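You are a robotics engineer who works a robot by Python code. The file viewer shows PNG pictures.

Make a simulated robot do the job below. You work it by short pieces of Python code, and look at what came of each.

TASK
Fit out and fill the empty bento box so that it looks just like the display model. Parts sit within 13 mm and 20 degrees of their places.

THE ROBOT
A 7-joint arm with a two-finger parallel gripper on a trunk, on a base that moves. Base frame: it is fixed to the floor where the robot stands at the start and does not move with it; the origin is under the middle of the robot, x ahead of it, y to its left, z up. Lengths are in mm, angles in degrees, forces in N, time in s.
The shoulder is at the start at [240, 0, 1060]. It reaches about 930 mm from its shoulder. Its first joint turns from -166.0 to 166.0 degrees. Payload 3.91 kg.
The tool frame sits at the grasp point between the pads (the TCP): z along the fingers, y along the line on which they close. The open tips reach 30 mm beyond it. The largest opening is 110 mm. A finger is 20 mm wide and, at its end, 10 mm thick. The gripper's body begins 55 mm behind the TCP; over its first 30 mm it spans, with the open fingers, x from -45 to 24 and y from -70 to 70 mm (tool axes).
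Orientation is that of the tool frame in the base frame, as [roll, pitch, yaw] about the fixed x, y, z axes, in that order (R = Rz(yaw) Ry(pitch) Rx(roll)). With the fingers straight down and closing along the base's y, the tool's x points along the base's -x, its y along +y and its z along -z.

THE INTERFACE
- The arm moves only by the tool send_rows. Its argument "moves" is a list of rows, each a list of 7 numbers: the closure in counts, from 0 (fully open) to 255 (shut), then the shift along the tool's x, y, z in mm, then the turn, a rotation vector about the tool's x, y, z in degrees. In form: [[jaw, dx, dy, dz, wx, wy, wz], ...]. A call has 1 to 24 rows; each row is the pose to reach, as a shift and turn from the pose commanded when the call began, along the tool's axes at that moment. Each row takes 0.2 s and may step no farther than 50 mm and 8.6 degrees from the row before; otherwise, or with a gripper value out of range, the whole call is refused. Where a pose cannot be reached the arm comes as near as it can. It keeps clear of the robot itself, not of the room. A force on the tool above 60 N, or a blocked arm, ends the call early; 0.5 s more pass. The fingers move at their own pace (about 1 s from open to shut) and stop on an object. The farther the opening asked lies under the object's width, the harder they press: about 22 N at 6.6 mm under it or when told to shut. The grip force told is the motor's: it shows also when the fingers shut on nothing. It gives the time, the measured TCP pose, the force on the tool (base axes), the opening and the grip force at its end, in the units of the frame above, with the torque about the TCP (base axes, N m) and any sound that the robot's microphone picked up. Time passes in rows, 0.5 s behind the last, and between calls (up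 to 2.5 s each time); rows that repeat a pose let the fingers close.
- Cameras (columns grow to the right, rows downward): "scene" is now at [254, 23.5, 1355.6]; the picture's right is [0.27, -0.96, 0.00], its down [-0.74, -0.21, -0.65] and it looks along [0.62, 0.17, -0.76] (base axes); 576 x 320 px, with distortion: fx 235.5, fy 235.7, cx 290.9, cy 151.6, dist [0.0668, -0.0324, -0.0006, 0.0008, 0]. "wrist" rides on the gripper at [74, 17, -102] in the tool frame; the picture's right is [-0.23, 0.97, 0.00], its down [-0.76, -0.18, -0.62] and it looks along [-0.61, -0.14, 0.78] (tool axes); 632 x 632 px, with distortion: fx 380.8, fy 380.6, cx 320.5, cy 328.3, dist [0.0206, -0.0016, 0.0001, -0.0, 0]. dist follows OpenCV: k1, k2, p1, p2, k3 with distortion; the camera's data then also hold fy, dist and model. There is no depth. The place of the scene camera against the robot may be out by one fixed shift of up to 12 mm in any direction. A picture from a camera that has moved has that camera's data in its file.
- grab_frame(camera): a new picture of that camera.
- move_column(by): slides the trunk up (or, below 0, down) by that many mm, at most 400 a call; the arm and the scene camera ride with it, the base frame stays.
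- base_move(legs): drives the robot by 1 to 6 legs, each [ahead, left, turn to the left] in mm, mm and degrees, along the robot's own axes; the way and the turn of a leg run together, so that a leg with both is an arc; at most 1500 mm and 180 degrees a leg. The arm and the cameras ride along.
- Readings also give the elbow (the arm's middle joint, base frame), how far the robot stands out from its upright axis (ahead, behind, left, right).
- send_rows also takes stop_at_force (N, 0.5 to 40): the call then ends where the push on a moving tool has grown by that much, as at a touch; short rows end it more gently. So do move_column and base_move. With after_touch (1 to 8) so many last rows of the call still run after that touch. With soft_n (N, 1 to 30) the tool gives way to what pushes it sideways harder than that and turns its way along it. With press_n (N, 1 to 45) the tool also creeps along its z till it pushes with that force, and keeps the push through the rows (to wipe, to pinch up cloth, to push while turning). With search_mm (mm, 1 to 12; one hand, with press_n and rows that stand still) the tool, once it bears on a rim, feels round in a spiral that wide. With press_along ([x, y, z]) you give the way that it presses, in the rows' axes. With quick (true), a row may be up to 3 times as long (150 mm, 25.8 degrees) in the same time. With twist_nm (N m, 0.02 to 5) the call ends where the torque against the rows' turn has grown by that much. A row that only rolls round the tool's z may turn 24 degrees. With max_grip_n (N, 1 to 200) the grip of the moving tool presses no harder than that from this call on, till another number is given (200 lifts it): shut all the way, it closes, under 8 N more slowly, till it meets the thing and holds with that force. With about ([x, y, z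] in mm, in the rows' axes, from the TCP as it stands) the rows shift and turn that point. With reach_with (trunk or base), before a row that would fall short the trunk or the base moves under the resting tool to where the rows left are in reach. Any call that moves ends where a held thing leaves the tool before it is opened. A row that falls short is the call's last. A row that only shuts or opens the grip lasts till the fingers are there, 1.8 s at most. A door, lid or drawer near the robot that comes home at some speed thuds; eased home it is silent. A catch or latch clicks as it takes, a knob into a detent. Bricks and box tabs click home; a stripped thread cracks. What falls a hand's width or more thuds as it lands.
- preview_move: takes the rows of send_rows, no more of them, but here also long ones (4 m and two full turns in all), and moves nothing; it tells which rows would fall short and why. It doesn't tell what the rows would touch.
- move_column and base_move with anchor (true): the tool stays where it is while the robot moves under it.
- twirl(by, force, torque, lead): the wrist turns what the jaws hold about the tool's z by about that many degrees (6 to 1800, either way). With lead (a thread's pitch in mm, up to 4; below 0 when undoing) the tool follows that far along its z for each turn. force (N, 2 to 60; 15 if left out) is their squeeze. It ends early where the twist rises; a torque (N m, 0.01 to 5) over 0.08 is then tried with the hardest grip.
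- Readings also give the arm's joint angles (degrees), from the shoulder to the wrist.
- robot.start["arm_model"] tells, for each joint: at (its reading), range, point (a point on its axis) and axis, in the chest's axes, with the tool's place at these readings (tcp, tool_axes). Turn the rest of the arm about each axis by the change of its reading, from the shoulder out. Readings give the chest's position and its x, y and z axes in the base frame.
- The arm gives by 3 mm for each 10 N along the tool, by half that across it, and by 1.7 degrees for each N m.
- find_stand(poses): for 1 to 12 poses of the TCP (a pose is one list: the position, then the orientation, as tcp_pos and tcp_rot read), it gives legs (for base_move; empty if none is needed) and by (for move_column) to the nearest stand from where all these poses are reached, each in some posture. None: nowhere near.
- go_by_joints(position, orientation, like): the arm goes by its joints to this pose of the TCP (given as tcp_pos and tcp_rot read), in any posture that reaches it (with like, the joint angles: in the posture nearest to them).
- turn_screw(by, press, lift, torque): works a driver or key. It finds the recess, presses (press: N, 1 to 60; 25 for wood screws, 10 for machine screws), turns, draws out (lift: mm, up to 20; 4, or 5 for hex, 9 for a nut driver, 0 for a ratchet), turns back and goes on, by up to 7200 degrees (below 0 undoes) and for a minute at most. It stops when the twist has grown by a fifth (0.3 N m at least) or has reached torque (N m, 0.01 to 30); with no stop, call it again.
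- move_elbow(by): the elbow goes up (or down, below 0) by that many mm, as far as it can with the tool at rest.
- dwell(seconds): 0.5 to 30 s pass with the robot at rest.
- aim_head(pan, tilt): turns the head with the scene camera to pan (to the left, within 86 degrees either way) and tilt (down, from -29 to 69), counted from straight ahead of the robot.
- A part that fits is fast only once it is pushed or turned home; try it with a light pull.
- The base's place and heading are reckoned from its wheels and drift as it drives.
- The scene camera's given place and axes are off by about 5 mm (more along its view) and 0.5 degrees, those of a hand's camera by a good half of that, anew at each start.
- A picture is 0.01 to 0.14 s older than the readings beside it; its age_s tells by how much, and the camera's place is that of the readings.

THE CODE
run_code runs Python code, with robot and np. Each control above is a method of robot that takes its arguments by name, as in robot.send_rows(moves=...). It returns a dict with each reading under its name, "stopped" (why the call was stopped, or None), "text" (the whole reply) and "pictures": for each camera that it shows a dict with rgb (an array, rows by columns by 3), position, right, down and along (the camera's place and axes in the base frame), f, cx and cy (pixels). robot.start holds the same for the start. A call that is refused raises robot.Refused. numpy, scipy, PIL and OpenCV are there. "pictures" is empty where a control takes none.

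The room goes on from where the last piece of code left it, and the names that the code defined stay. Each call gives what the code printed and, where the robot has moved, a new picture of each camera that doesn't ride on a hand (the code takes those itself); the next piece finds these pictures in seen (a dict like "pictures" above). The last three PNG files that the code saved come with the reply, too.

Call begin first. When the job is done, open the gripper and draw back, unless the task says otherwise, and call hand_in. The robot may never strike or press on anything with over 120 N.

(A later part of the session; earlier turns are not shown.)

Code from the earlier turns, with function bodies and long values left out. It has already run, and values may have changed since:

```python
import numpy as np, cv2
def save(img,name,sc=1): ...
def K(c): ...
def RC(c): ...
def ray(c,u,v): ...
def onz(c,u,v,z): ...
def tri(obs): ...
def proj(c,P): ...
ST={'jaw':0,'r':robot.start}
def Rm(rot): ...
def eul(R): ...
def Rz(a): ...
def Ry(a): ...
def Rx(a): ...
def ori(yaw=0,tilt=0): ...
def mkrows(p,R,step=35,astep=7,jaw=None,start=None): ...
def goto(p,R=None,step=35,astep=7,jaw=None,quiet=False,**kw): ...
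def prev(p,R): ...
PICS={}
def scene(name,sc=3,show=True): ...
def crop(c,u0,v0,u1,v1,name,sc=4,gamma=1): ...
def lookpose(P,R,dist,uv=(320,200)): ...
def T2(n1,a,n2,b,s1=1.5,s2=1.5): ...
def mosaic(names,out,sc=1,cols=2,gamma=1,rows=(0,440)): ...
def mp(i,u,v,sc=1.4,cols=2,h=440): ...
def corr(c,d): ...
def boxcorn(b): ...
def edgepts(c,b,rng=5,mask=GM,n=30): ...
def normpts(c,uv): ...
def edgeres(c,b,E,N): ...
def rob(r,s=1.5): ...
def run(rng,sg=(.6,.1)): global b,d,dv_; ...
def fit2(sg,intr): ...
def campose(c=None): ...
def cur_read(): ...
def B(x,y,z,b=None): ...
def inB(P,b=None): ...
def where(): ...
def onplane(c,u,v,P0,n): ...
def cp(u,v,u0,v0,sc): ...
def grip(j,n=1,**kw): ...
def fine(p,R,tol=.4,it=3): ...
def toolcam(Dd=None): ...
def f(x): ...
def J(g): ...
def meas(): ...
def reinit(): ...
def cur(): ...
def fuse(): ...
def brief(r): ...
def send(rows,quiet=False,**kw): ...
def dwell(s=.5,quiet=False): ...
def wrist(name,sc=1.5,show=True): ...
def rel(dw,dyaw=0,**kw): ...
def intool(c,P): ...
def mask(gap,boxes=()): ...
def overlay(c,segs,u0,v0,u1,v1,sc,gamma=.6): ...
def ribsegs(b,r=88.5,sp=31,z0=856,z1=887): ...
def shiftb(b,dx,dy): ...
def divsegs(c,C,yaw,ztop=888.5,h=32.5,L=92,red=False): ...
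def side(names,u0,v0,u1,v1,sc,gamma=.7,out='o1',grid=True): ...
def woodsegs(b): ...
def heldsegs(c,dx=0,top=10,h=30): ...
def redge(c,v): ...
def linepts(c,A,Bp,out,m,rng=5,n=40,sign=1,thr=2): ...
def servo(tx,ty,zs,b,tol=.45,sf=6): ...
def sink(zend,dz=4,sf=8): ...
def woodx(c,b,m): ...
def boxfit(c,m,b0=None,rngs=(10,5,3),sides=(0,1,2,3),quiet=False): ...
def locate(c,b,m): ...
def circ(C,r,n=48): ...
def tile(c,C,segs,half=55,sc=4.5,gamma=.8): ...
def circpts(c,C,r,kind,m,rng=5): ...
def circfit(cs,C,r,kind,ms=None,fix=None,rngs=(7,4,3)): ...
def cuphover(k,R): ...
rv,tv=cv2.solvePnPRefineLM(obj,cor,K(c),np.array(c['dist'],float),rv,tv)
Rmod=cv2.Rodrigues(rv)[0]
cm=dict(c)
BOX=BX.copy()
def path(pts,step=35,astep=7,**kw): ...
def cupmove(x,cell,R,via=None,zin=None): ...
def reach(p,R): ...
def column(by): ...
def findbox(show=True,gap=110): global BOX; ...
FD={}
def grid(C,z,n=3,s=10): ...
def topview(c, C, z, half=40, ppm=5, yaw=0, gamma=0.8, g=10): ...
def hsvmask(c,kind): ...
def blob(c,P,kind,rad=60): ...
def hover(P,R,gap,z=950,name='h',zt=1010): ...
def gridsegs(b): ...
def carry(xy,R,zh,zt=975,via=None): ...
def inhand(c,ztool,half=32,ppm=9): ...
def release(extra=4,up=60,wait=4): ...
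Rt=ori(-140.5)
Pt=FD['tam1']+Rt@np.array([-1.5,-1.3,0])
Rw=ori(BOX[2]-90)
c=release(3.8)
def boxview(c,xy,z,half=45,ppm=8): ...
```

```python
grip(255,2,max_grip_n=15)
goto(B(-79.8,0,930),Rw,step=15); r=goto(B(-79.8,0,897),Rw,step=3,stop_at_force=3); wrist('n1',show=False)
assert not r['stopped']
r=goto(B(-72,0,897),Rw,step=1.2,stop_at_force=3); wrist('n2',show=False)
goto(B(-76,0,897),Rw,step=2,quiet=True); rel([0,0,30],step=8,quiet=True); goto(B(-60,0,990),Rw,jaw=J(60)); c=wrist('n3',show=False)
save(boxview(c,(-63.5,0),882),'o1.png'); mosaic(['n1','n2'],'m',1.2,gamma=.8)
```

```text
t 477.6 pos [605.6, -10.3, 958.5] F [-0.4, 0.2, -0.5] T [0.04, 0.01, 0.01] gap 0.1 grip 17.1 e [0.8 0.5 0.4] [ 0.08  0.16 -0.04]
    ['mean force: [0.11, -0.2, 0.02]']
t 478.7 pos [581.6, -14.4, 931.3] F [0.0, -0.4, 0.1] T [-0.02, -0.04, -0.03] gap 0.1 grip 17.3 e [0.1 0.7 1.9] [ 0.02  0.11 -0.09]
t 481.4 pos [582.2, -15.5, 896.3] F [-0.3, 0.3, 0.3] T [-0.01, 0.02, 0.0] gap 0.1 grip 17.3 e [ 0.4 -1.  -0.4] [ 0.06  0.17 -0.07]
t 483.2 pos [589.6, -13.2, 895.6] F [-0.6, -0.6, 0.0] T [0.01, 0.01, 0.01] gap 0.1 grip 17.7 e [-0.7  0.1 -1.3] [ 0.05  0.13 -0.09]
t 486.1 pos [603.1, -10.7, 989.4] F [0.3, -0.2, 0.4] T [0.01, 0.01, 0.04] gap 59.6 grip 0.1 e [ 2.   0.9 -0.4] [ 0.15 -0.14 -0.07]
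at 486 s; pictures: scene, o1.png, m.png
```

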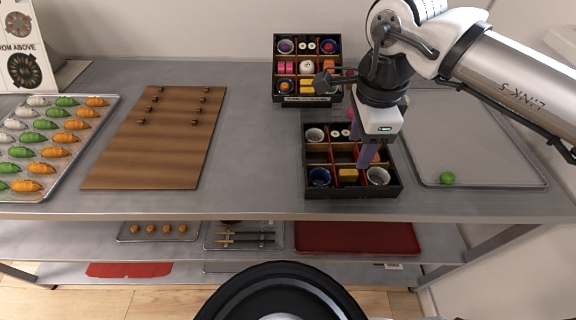

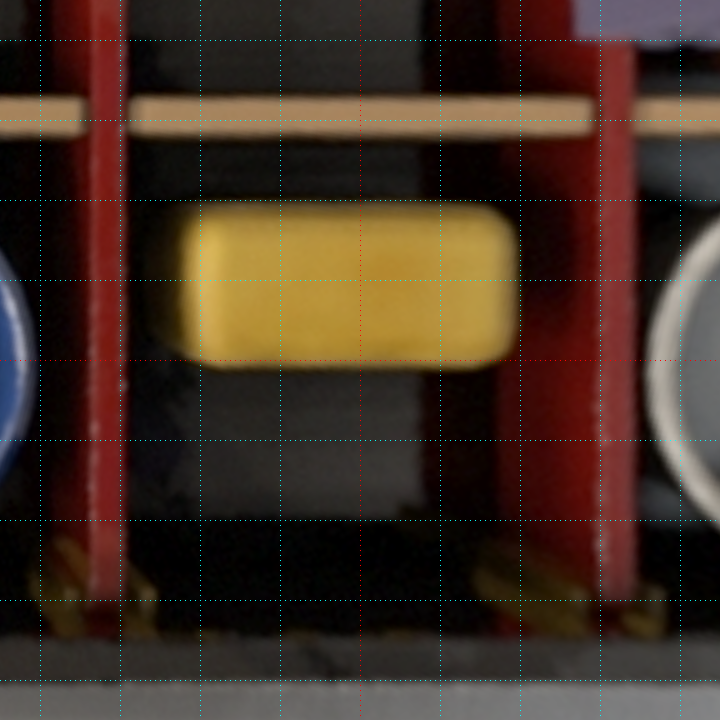

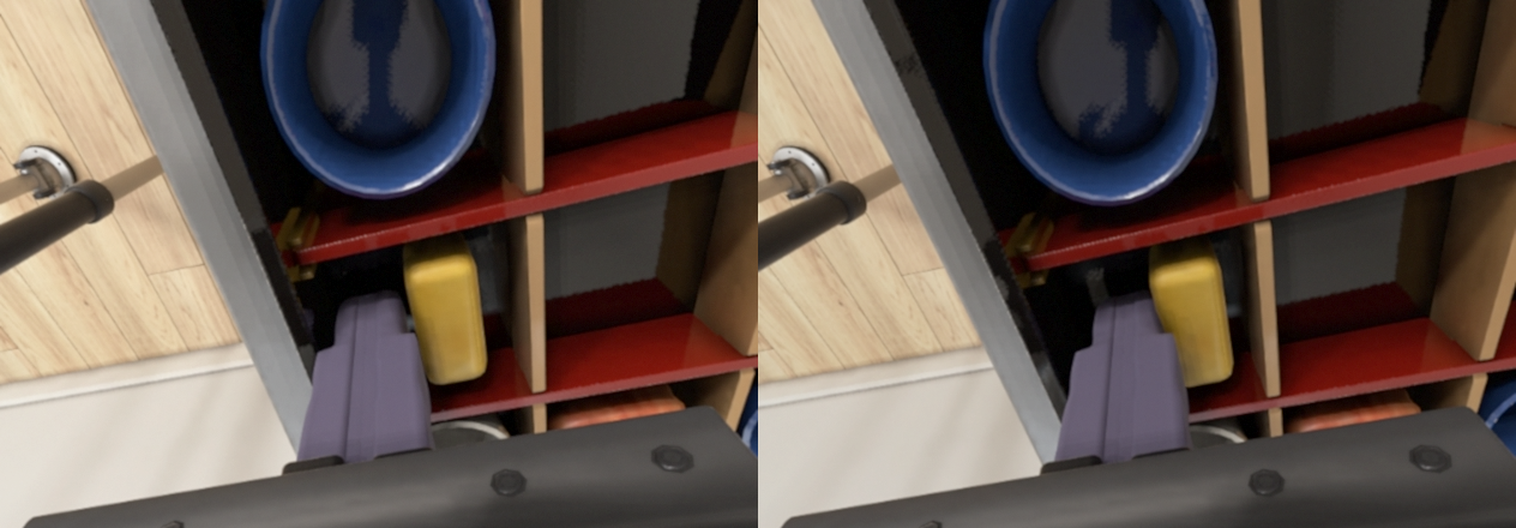

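```python
Rg=ori(5); c=hover(FD['green'],Rg,44,935,'gr'); print(ST['r']['joint angles'])
ob=[(PICS[n],*blob(PICS[n],FD['green'],'green')[0]) for n in ('f0','f1','gr0','gr1')]
P,e=tri(ob); print(P,e); Pg=onz(c,*ob[-1][1:],867); print(Pg,intool(c,Pg))
save(np.hstack([topview(PICS[n],Pg,867,ppm=8,half=30,yaw=5) for n in ('gr0','gr1','f0')]),'o1.png'); crop('gr1',200,120,440,360,'c1',4)
```

```text
t 491.0 pos [635.7, -223.9, 936.0] F [0.4, 0.7, 0.3] T [0.04, 0.01, 0.01] gap 44.3 grip 0.1 e [ 0.2 -0.4  0.8] [0.08 0.09 0.09]
[102.7, 98.2, -76.0, 107.0, -77.8, 100.8, -171.0]
[ 634.6 -223.8  866.1] [0.9, 0.8, 0.6, 0.7]
[ 633.39404464 -223.91944393  867.        ] [ 2.06374816 -0.51656647 68.06516814]
at 491 s; pictures: scene, o1.png, c1.png
```

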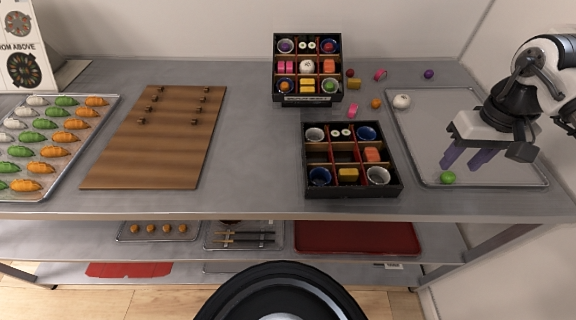

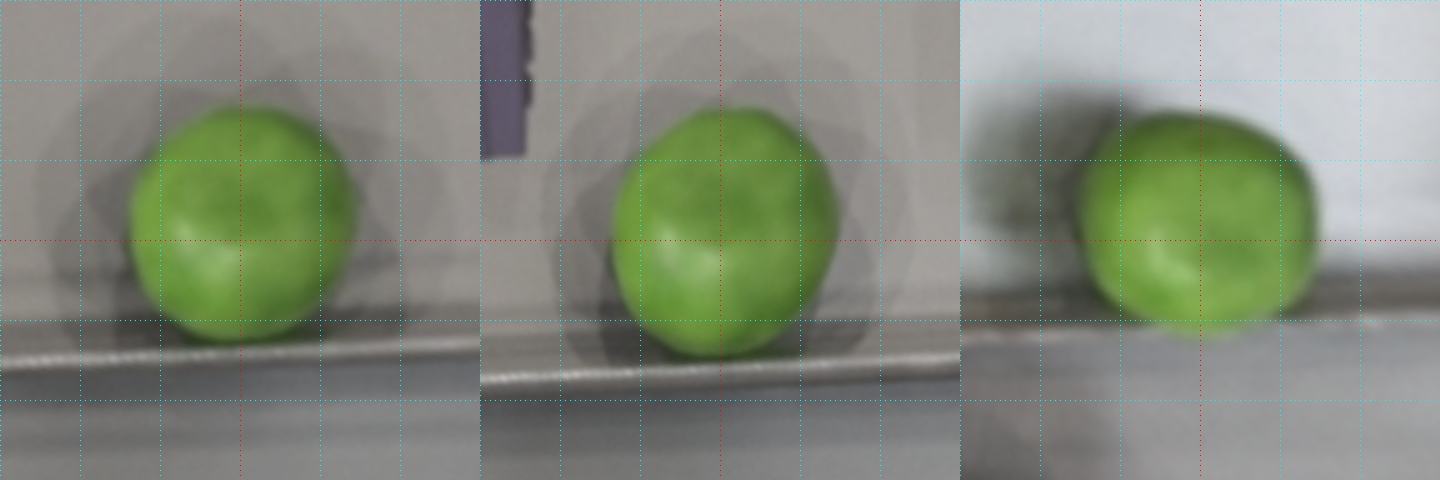

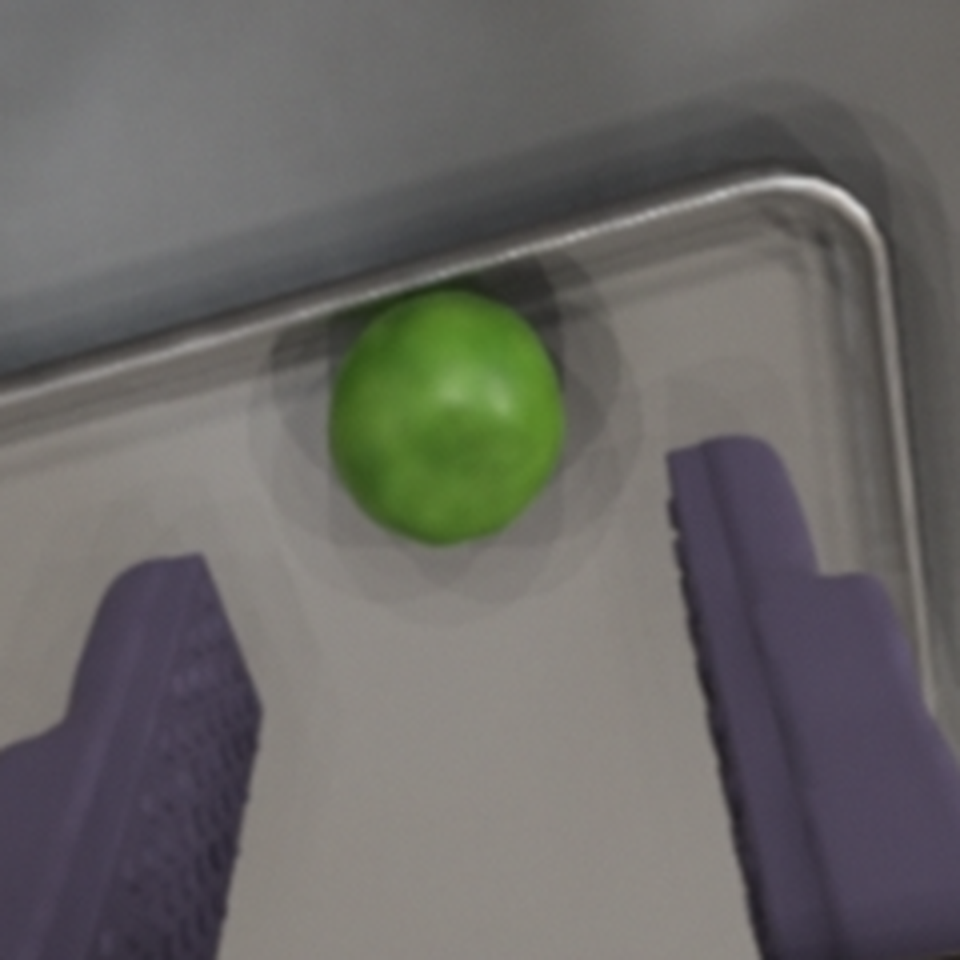

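```python
def ballpick(P,R,kind,ztip,f=6,zc=None):
    zc=P[2] if zc is None else zc
    r=goto([P[0],P[1],ztip+45],R,step=10,quiet=True); c=wrist('g0',show=False)
    q=blob(c,P,kind)[0]; P2=onz(c,*q,zc)-R@np.array([.8,0,0]); print('ball',P2.round(1))
    r=goto([P2[0],P2[1],ztip+30],R,step=4,stop_at_force=3); assert not r['stopped']; wrist('g1',show=False)
    r=grip(255,3,max_grip_n=f); rel([0,0,8],step=3); wrist('g2',show=False); dwell(2); wrist('g3',show=False)
    side(['g1','g2','g3'],210,170,410,370,3,.8)
ballpick(np.array([634.4,-224.3,866]),Rg,'green',868)
```

```text
ball [ 633.9 -224.   866. ]
t 493.2 pos [634.2, -222.4, 898.5] F [-0.5, 0.0, 0.2] T [-0.02, 0.0, -0.01] gap 44.3 grip 0.1 e [-0.1  0.8  0.2] [-0.01  0.04  0.14]
t 495.6 pos [634.7, -222.3, 898.8] F [-0.2, -0.9, 0.8] T [-0.01, -0.02, -0.03] gap 27.8 grip 5.4 e [-0.1  0.8  0.2] [-0.01  0.04  0.14]
    ['mean force: [-0.01, -0.03, 0.28]']
t 496.5 pos [633.8, -223.3, 907.1] F [0.1, 0.1, -0.1] T [0.03, 0.02, -0.01] gap 26.9 grip 3.9 e [-0.5  0.3  1. ] [0.02 0.01 0.1 ]
t 498.5 pos [633.8, -223.4, 907.0] F [0.0, -0.2, -0.2] T [0.03, 0.0, 0.03] gap 26.9 grip 3.9 e [-0.5  0.3  1. ] [0.02 0.01 0.1 ]
    ['mean force: [0.14, 0.09, -0.21]']
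at 499 s; pictures: scene, o1.png
```

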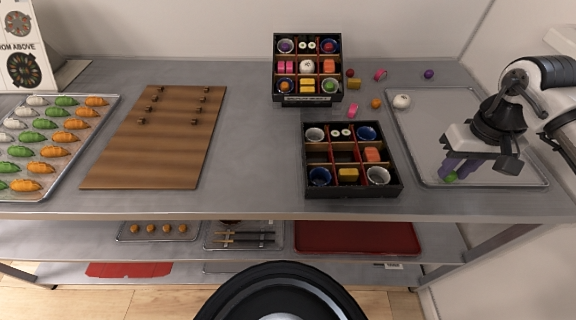

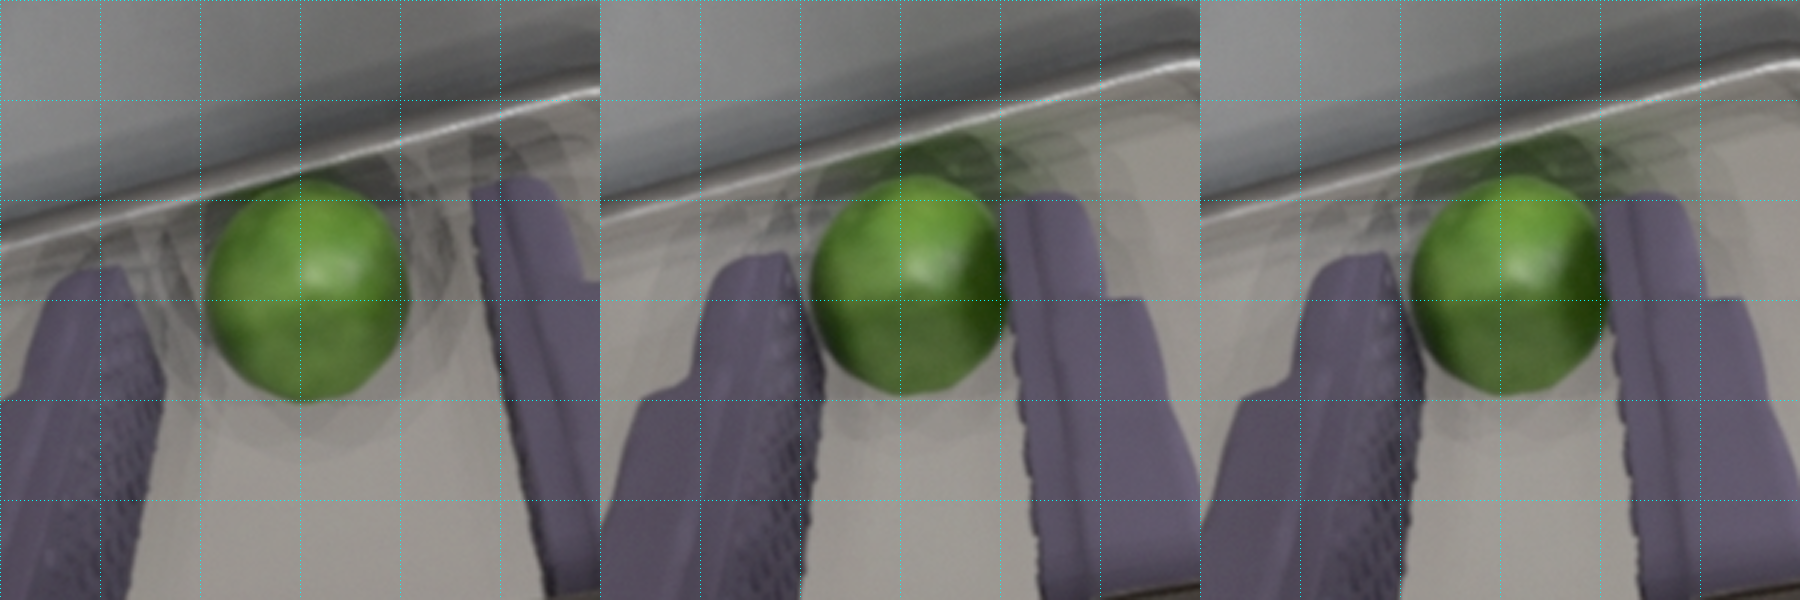

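```python
rel([0,0,-6.5],step=2); grip(J(36),2); rel([0,0,-5],step=2,stop_at_force=3); wrist('g1',show=False)
r=grip(255,3,max_grip_n=7); rel([0,0,8],step=3); wrist('g2',show=False); dwell(2); wrist('g3',show=False)
side(['g1','g2','g3'],210,170,410,370,3,.8)
```

```text
t 499.5 pos [634.8, -223.7, 899.9] F [-0.2, 0.9, 2.3] T [0.01, 0.0, 0.01] gap 26.9 grip 3.9 e [-0.3  0.3 -0.1] [ 0.03 -0.05  0.15]
t 500.7 pos [634.1, -224.6, 899.5] F [0.0, -0.2, -1.1] T [0.0, 0.01, 0.0] gap 35.8 grip 0.0 e [-0.3  0.3 -0.1] [ 0.03 -0.05  0.15]
    ['mean force: [0.35, 0.14, 0.97]']
t 501.7 pos [633.4, -223.8, 894.1] F [-0.3, 0.7, 0.1] T [-0.03, 0.03, 0.01] gap 35.8 grip 0.1 e [-0.7 -0.3 -0.4] [0.02 0.03 0.1 ]
t 503.7 pos [633.4, -223.8, 894.1] F [0.3, -0.4, 0.7] T [0.02, 0.0, 0.0] gap 27.8 grip 5.6 e [-0.7 -0.3 -0.4] [0.02 0.03 0.1 ]
    ['mean force: [0.0, -0.17, -0.17]']
t 504.6 pos [634.4, -224.3, 903.1] F [0.0, -0.7, -0.4] T [0.0, -0.02, 0.03] gap 27.8 grip 5.6 e [0.4 0.4 0.2] [-0.01 -0.04  0.04]
t 506.6 pos [634.4, -224.3, 903.1] F [0.1, 0.0, -1.0] T [0.01, 0.02, -0.01] gap 27.8 grip 5.8 e [0.4 0.4 0.2] [-0.01 -0.04  0.04]
    ['mean force: [0.06, -0.14, -0.26]']
at 507 s; pictures: scene, o1.png
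```

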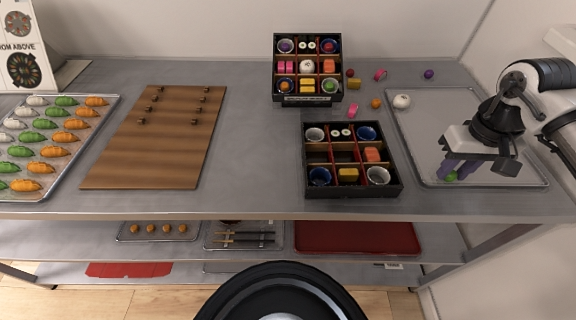

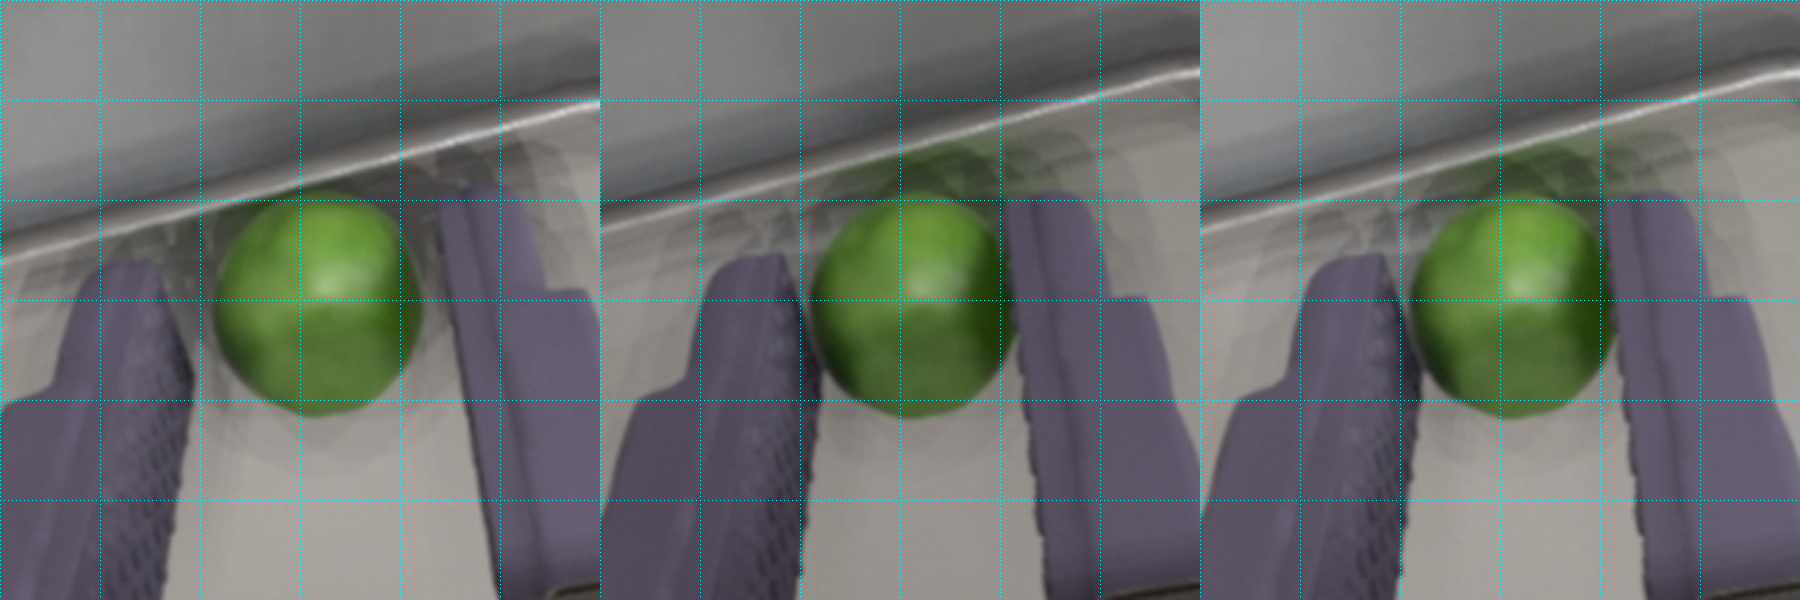

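```python
def balldrop(xy,R,kind,cupkind):
    c=carry(xy,R,975,zt=975)
    g=ST['r']['finger_gap']
    xx=circfit([c],B(*xy,882),24.4,cupkind,ms=[mask(g,[((-15,15),(-15,15),(15,45))])],fix=(882,24.4,.5)); print('cup',inB(xx[:3]))
    if np.linalg.norm(xx[:2]-B(*xy,0)[:2])>4: xx[:2]=B(*xy,0)[:2]
    goto([xx[0],xx[1],930],R,step=12,quiet=True)
    r=goto([xx[0],xx[1],913.3],R,step=2.5,stop_at_force=2.5); wrist('pl2',show=False)
    assert r['tcp_pos'][2]<918
    c=release(4,wait=5); mosaic(['pl2','rl'],'m',1.4,gamma=.8)
    print('ball at',inB(onz(c,*blob(c,B(*xy,871),kind)[0],872)))
balldrop((-63.5,-61.5),ori(0),'green','s')
```

```text
t 509.8 pos [607.8, -72.3, 974.1] F [0.0, 0.0, -0.1] T [-0.01, -0.01, -0.01] gap 27.8 grip 6.0 e [-0.8  0.7 -0.5] [-0.23 -0.01 -0.04]
cup [608.27 -71.58 881.88  24.39] rms 0.27 [13]
cup [-63.18072889 -60.36536751 881.87710169]
t 513.3 pos [608.6, -72.0, 914.4] F [0.4, -0.8, 0.8] T [-0.04, 0.0, 0.0] gap 27.8 grip 6.0 e [-0.5  1.2  0. ] [-0.15 -0.21 -0.08]
    ["stopped in row 7: the force on the tool changed by as much as was asked; the commanded pose now lies on the row's line, as far along as the tool got"]
t 516.8 pos [610.0, -72.3, 973.7] F [0.5, -0.5, 0.8] T [-0.03, 0.0, 0.01] gap 31.6 grip 0.1 e [ 1.5  0.2 -0.7] [-0.15 -0.23 -0.07]
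ball at [-59.70351545 -60.79591458 872.        ]
at 517 s; pictures: scene, o2.png, m.png
```

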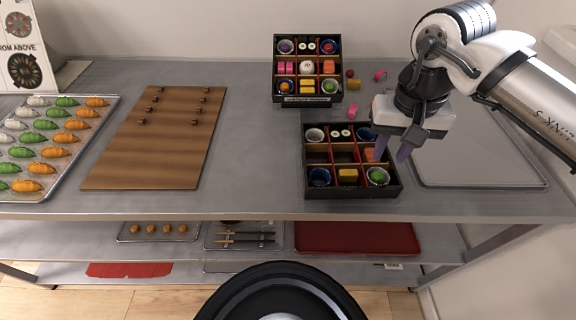

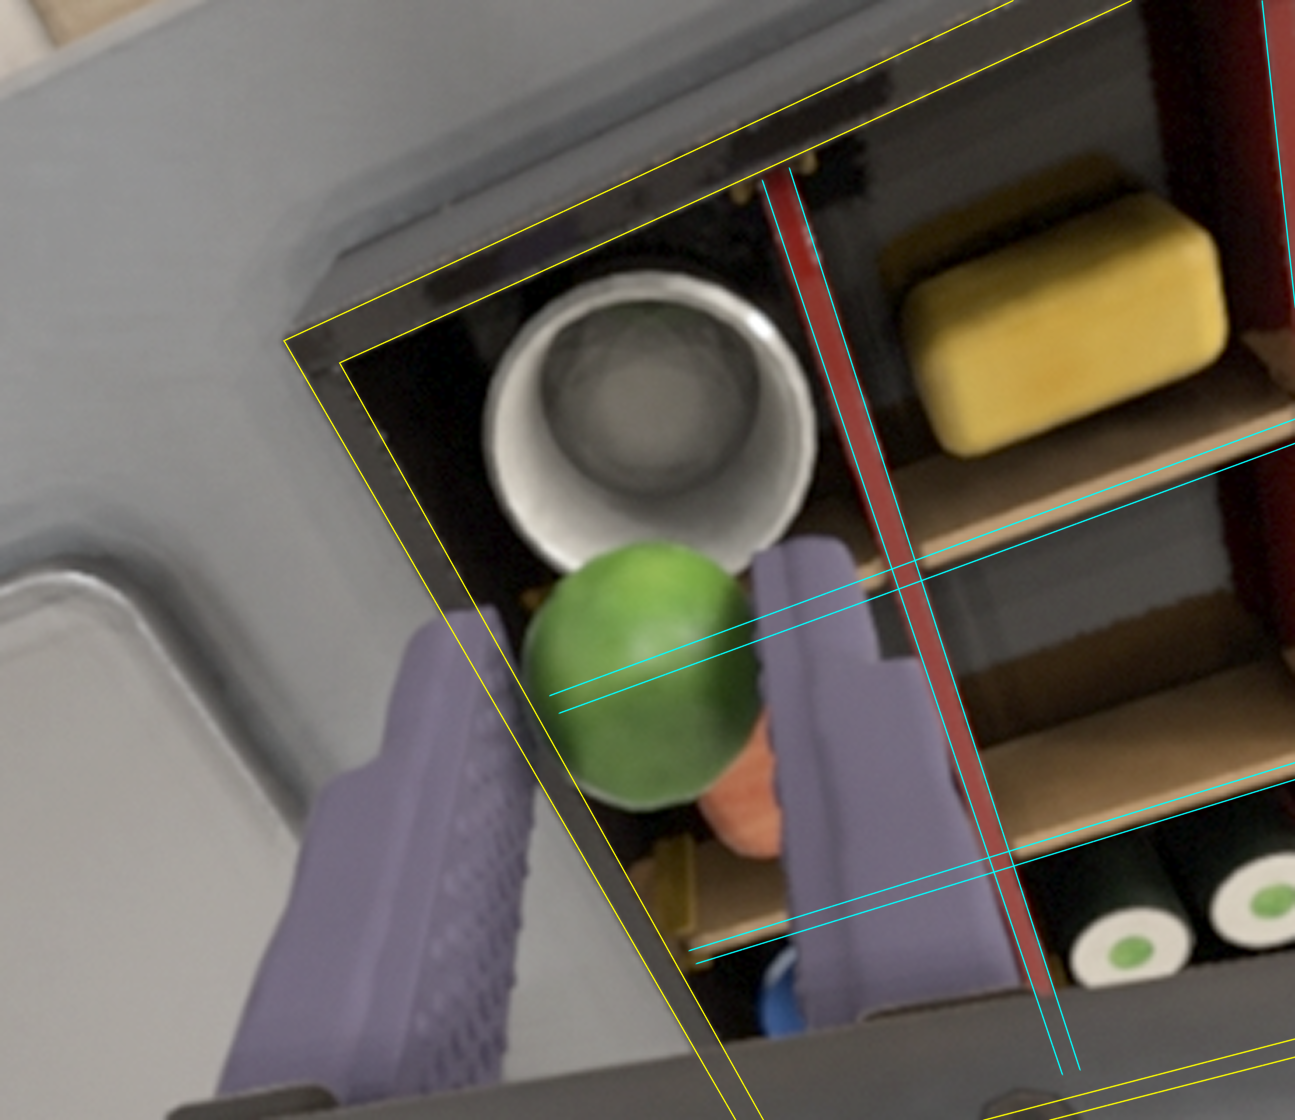

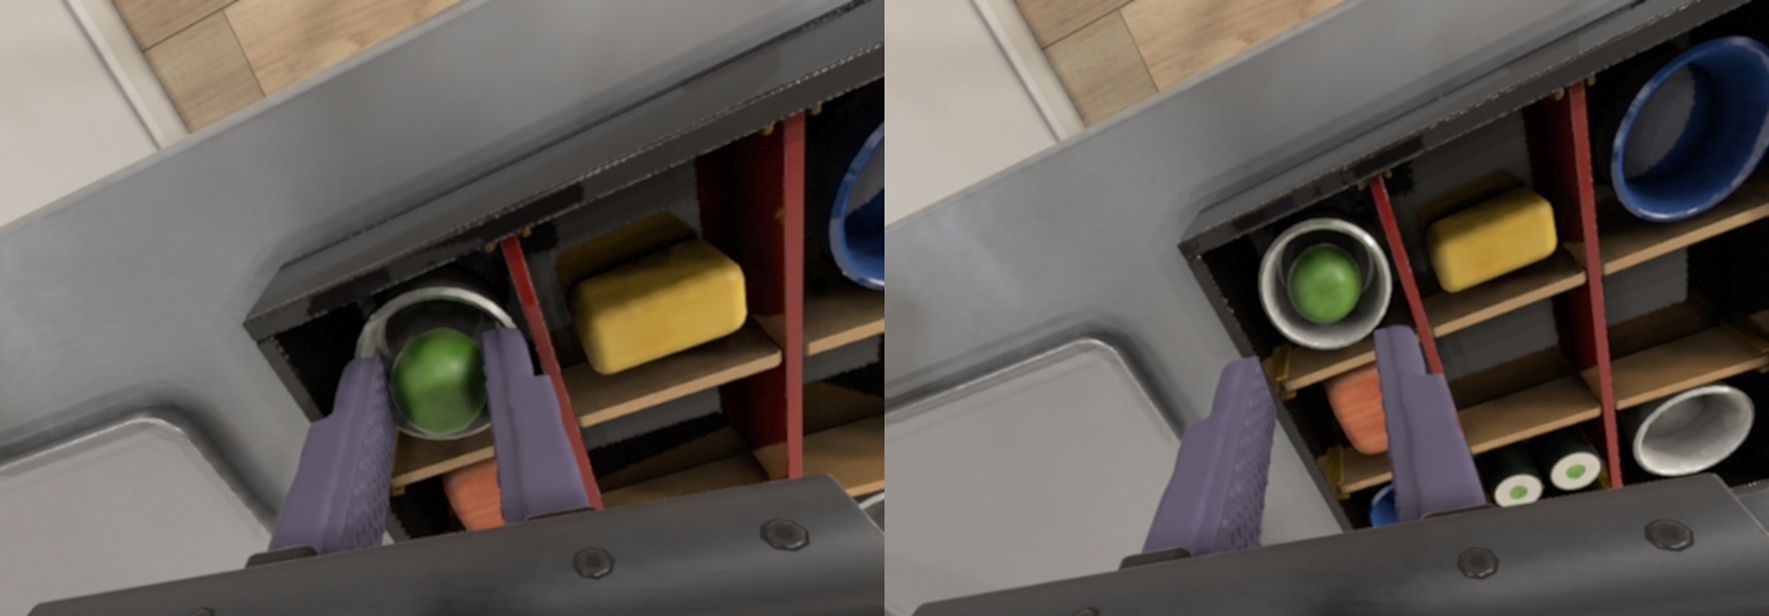

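```python
Ro=ori(-10); c=hover(FD['orange'],Ro,42,935,'or'); print(ST['r']['joint angles'])
ob=[(PICS[n],*blob(PICS[n],FD['orange'],'orange')[0]) for n in ('f2','f3','or0','or1','fb','i1')]
P,e=tri(ob); print(P,e); Po=onz(c,*ob[3][1:],862); print(Po,intool(c,Po))
save(np.hstack([topview(PICS[n],Po,862,ppm=8,half=30,yaw=-10) for n in ('or0','or1')]),'o1.png'); save(PICS['or0']['rgb'],'c1.png',1.5)
```

```text
t 520.8 pos [883.8, -92.2, 935.1] F [-0.3, 0.0, 0.2] T [0.01, 0.01, 0.03] gap 42.0 grip 0.0 e [2.1 2.  0.2] [0.07 0.16 0.2 ]
[58.2, 103.0, -88.1, 67.2, -78.5, 96.9, -152.7]
[881.4 -93.8 862. ] [1.2, 1.3, 1.6, 2.6, 0.2, 1.2]
[879.56124845 -95.70030133 862.        ] [ 1.5705139  -2.46797879 73.02302035]
at 521 s; pictures: scene, o1.png, c1.png
```

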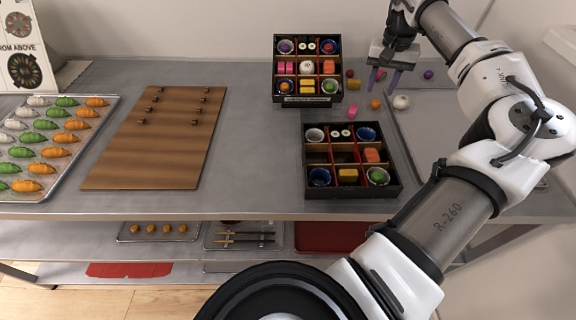

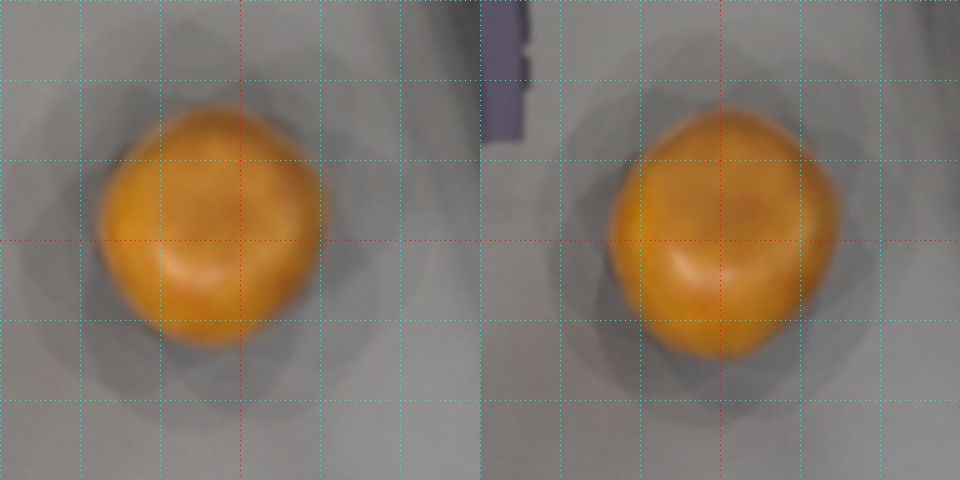

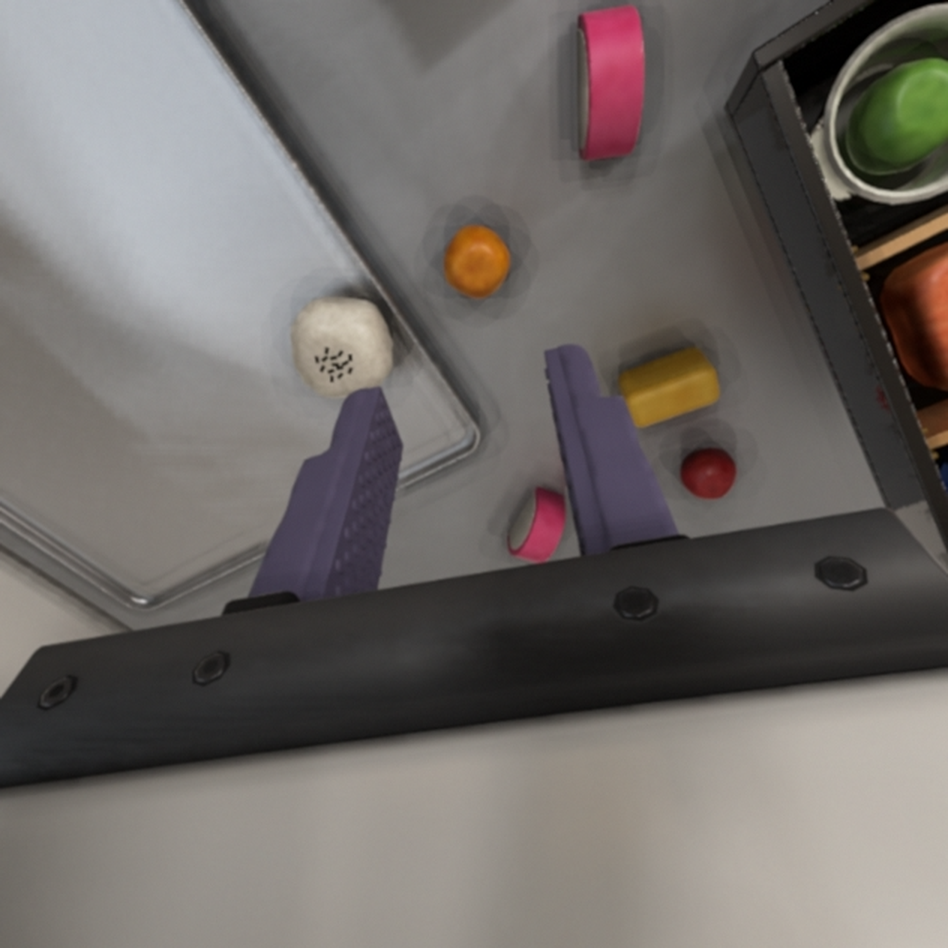

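```python
ballpick(Po+[.8,0,0],Ro,'orange',860.3,f=7)
```

```text
ball [880.7 -95.2 862. ]
t 523.0 pos [880.3, -94.8, 888.4] F [0.3, -0.2, -0.6] T [-0.01, -0.04, -0.02] gap 42.0 grip 0.1 e [-0.8  0.3 -1.3] [ 0.15 -0.12 -0.11]
t 525.0 pos [880.4, -94.9, 888.2] F [0.1, 0.1, 0.0] T [-0.02, -0.01, 0.02] gap 26.5 grip 6.6 e [-0.8  0.3 -1.3] [ 0.15 -0.12 -0.11]
    ['mean force: [0.05, 0.01, -0.09]']
t 526.1 pos [880.1, -93.6, 897.9] F [0.2, 0.7, -0.3] T [-0.01, -0.03, 0.02] gap 26.2 grip 6.1 e [-0.8  1.1  0.1] [ 0.08 -0.1  -0.1 ]
t 528.1 pos [880.1, -93.6, 897.8] F [0.2, -0.3, 0.8] T [0.02, -0.02, -0.03] gap 26.2 grip 6.6 e [-0.8  1.1  0.1] [ 0.08 -0.1  -0.1 ]
    ['mean force: [-0.07, 0.01, -0.19]']
at 528 s; pictures: scene, o1.png
```

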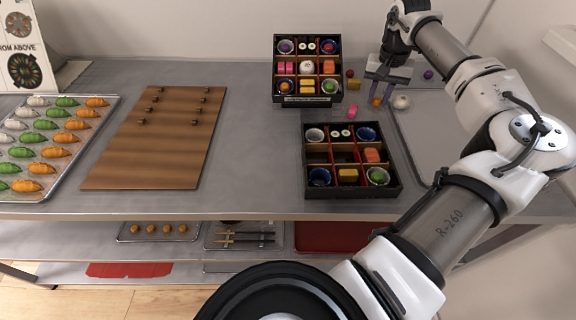

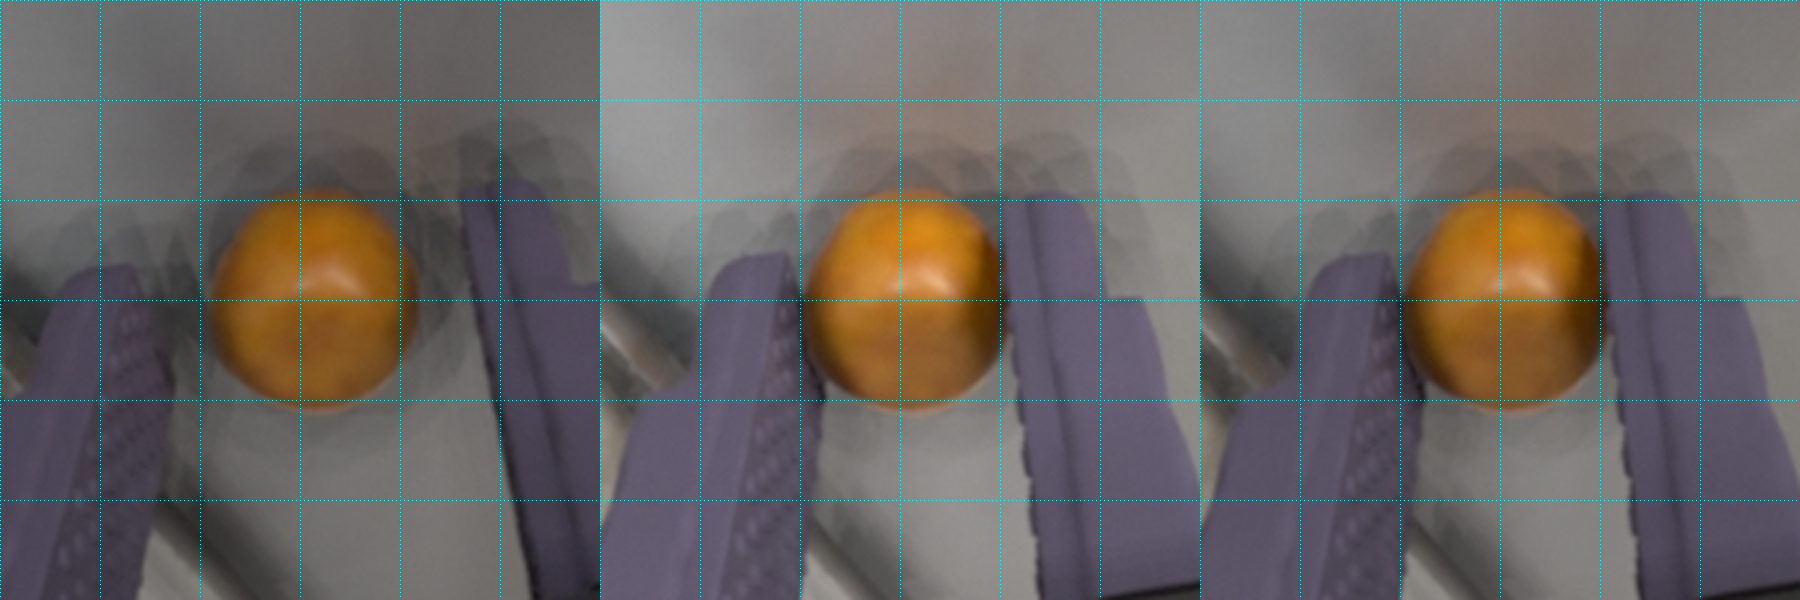

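```python
def balldrop(xy,R,kind,cupkind,via=None):
    c=carry(xy,R,975,zt=975,via=via)
    g=ST['r']['finger_gap']; assert g>22
    xx=circfit([c],B(*xy,882),24.4,cupkind,ms=[mask(g,[((-15,15),(-15,15),(15,45))])],fix=(882,24.4,.5)); print('cup',inB(xx[:3]))
    if np.linalg.norm(xx[:2]-B(*xy,0)[:2])>4: xx[:2]=B(*xy,0)[:2]
    assert reach([xx[0],xx[1],913],R)
    goto([xx[0],xx[1],930],R,step=12,quiet=True)
    r=goto([xx[0],xx[1],914.3],R,step=2.5,stop_at_force=2.5); wrist('pl2',show=False)
    assert r['tcp_pos'][2]<918
    c=release(4,wait=5); mosaic(['pl2','rl'],'m',1.4,gamma=.8)
    print('ball at',inB(onz(c,*blob(c,B(*xy,871),kind)[0],872)))
balldrop((-62.5,64),ori(0),'orange','b')
```

```text
t 532.2 pos [589.3, 49.9, 976.4] F [0.2, -0.4, -0.6] T [0.02, 0.01, 0.0] gap 26.2 grip 6.1 e [ 0.3 -1.1  1.5] [-0.27 -0.12 -0.37]
cup [593.63  52.49 881.96  24.4 ] rms 0.36 [7]
cup [-57.19108261  64.42688765 881.96389358]
t 535.5 pos [589.1, 51.5, 913.9] F [0.3, -0.4, 0.5] T [0.0, 0.0, 0.0] gap 26.2 grip 6.5 e [-0.3  0.2 -0.1] [0.1  0.04 0.03]
    ["stopped in row 7: the force on the tool changed by as much as was asked; the commanded pose now lies on the row's line, as far along as the tool got"]
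t 538.7 pos [588.7, 51.2, 975.4] F [0.5, -0.1, 0.1] T [-0.06, 0.0, -0.01] gap 30.7 grip 0.1 e [-0.1 -0.   1.5] [ 0.06 -0.07  0.01]
ball at [-59.71581816  63.80574946 872.        ]
at 539 s; pictures: scene, o2.png, m.png
```

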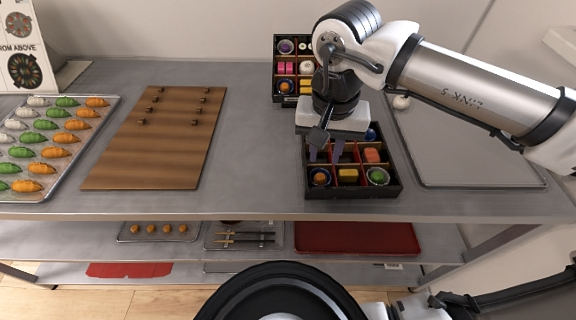

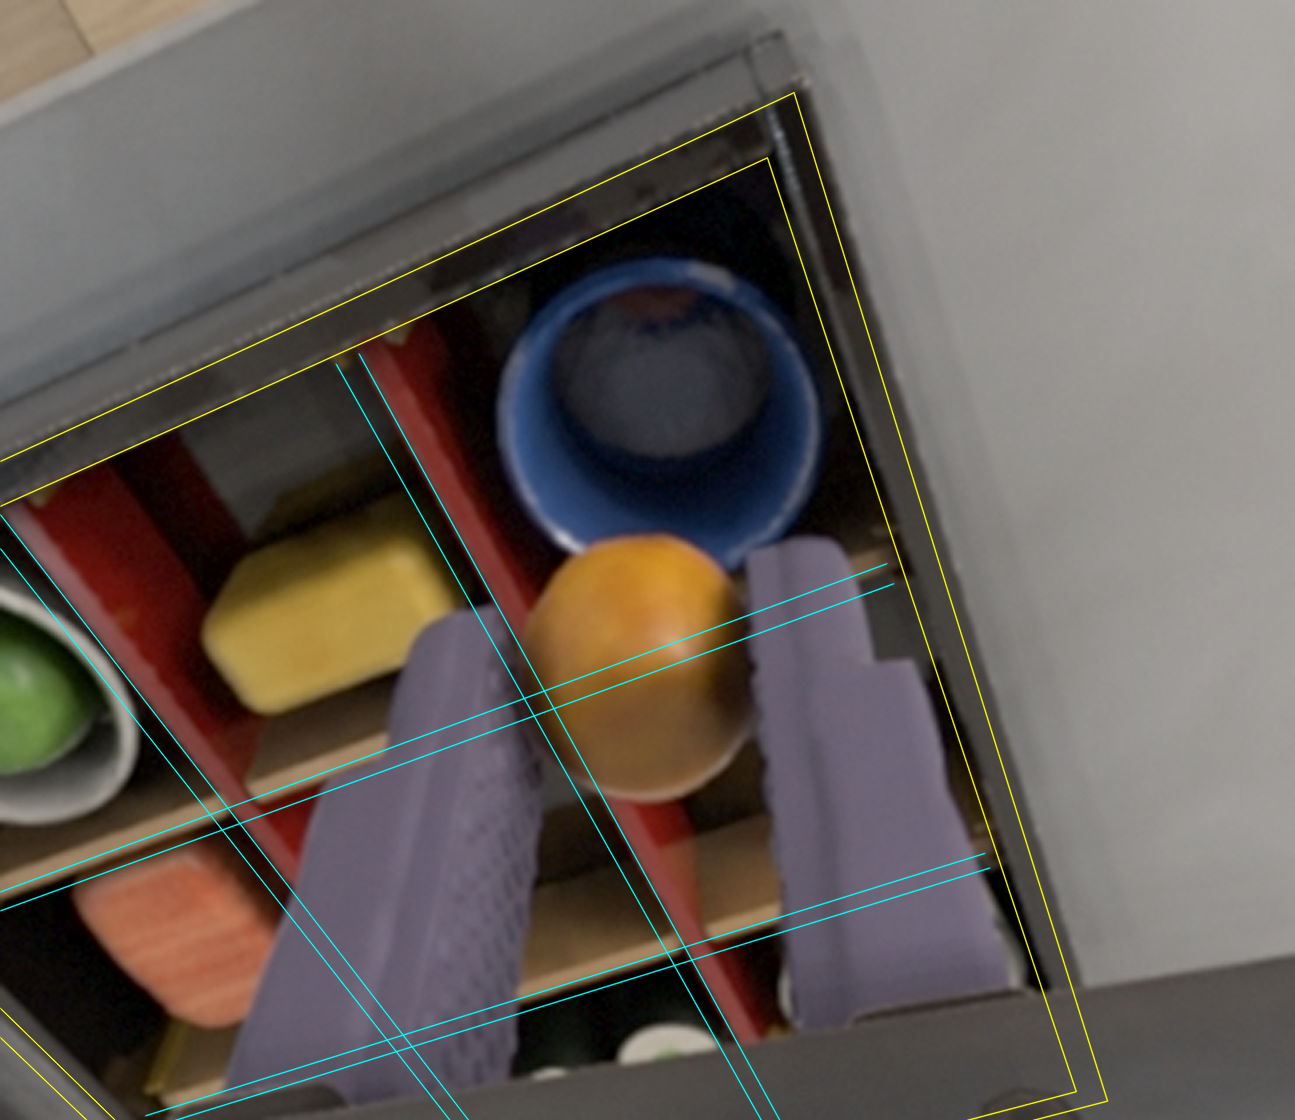

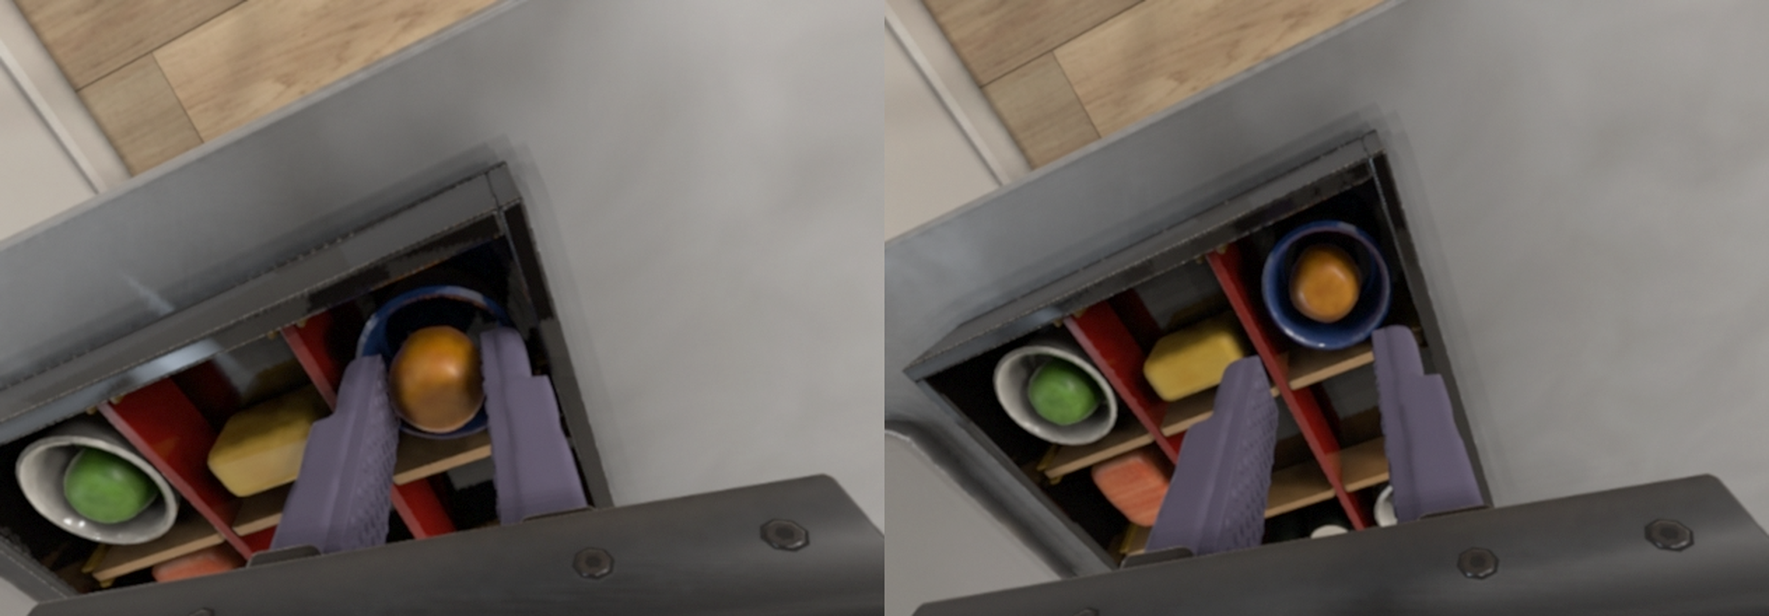

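```python
Rk=ori(-14); c=hover(FD['kam1'],Rk,27,955,'ka'); print(ST['r']['joint angles'])
save(np.hstack([topview(PICS[n],FD['kam1'],861,ppm=8,half=45,yaw=-14) for n in ('ka0','ka1')]),'o1.png')
Mw=RC(PICS['a2'])@Rmod; Mo=PICS['a2']['position']+RC(PICS['a2'])@tv[:,0]
def msegs():
    C=np.array([[-99.4,-99.4],[99.4,-99.4],[99.4,99.4],[-99.4,99.4],[-99.4,-99.4]]); segs=[]
    for z in (0,-42):
        for i in range(4): segs.append(([Mo+Mw@np.r_[C[i]+(C[i+1]-C[i])*t,z] for t in np.linspace(0,1,15)],(255,255,0)))
    return segs
print([(Mo+Mw@np.array([x,-99.4,z])).round(1) for x in (-99.4,0,99.4) for z in (0,-42)])
save(overlay(c,msegs(),150,50,632,400,3,.8),'o2.png')
```

```text
t 542.4 pos [845.4, -26.3, 954.3] F [0.2, -0.3, 0.5] T [0.01, 0.01, 0.0] gap 26.4 grip 0.0 e [-0.1  2.  -0.8] [-0.05  0.1  -0.  ]
[60.7, 107.0, -86.9, 81.1, -73.6, 95.6, -136.6]
[array([846.4,   7.4, 907.6]), array([864. ,   9.9, 869.5]), array([935.8,  19.6, 949.5]), array([953.3,  22. , 911.4]), array([1025.1,   31.7,  991.4]), array([1042.6,   34.2,  953.3])]
at 542 s; pictures: scene, o1.png, o2.png
```

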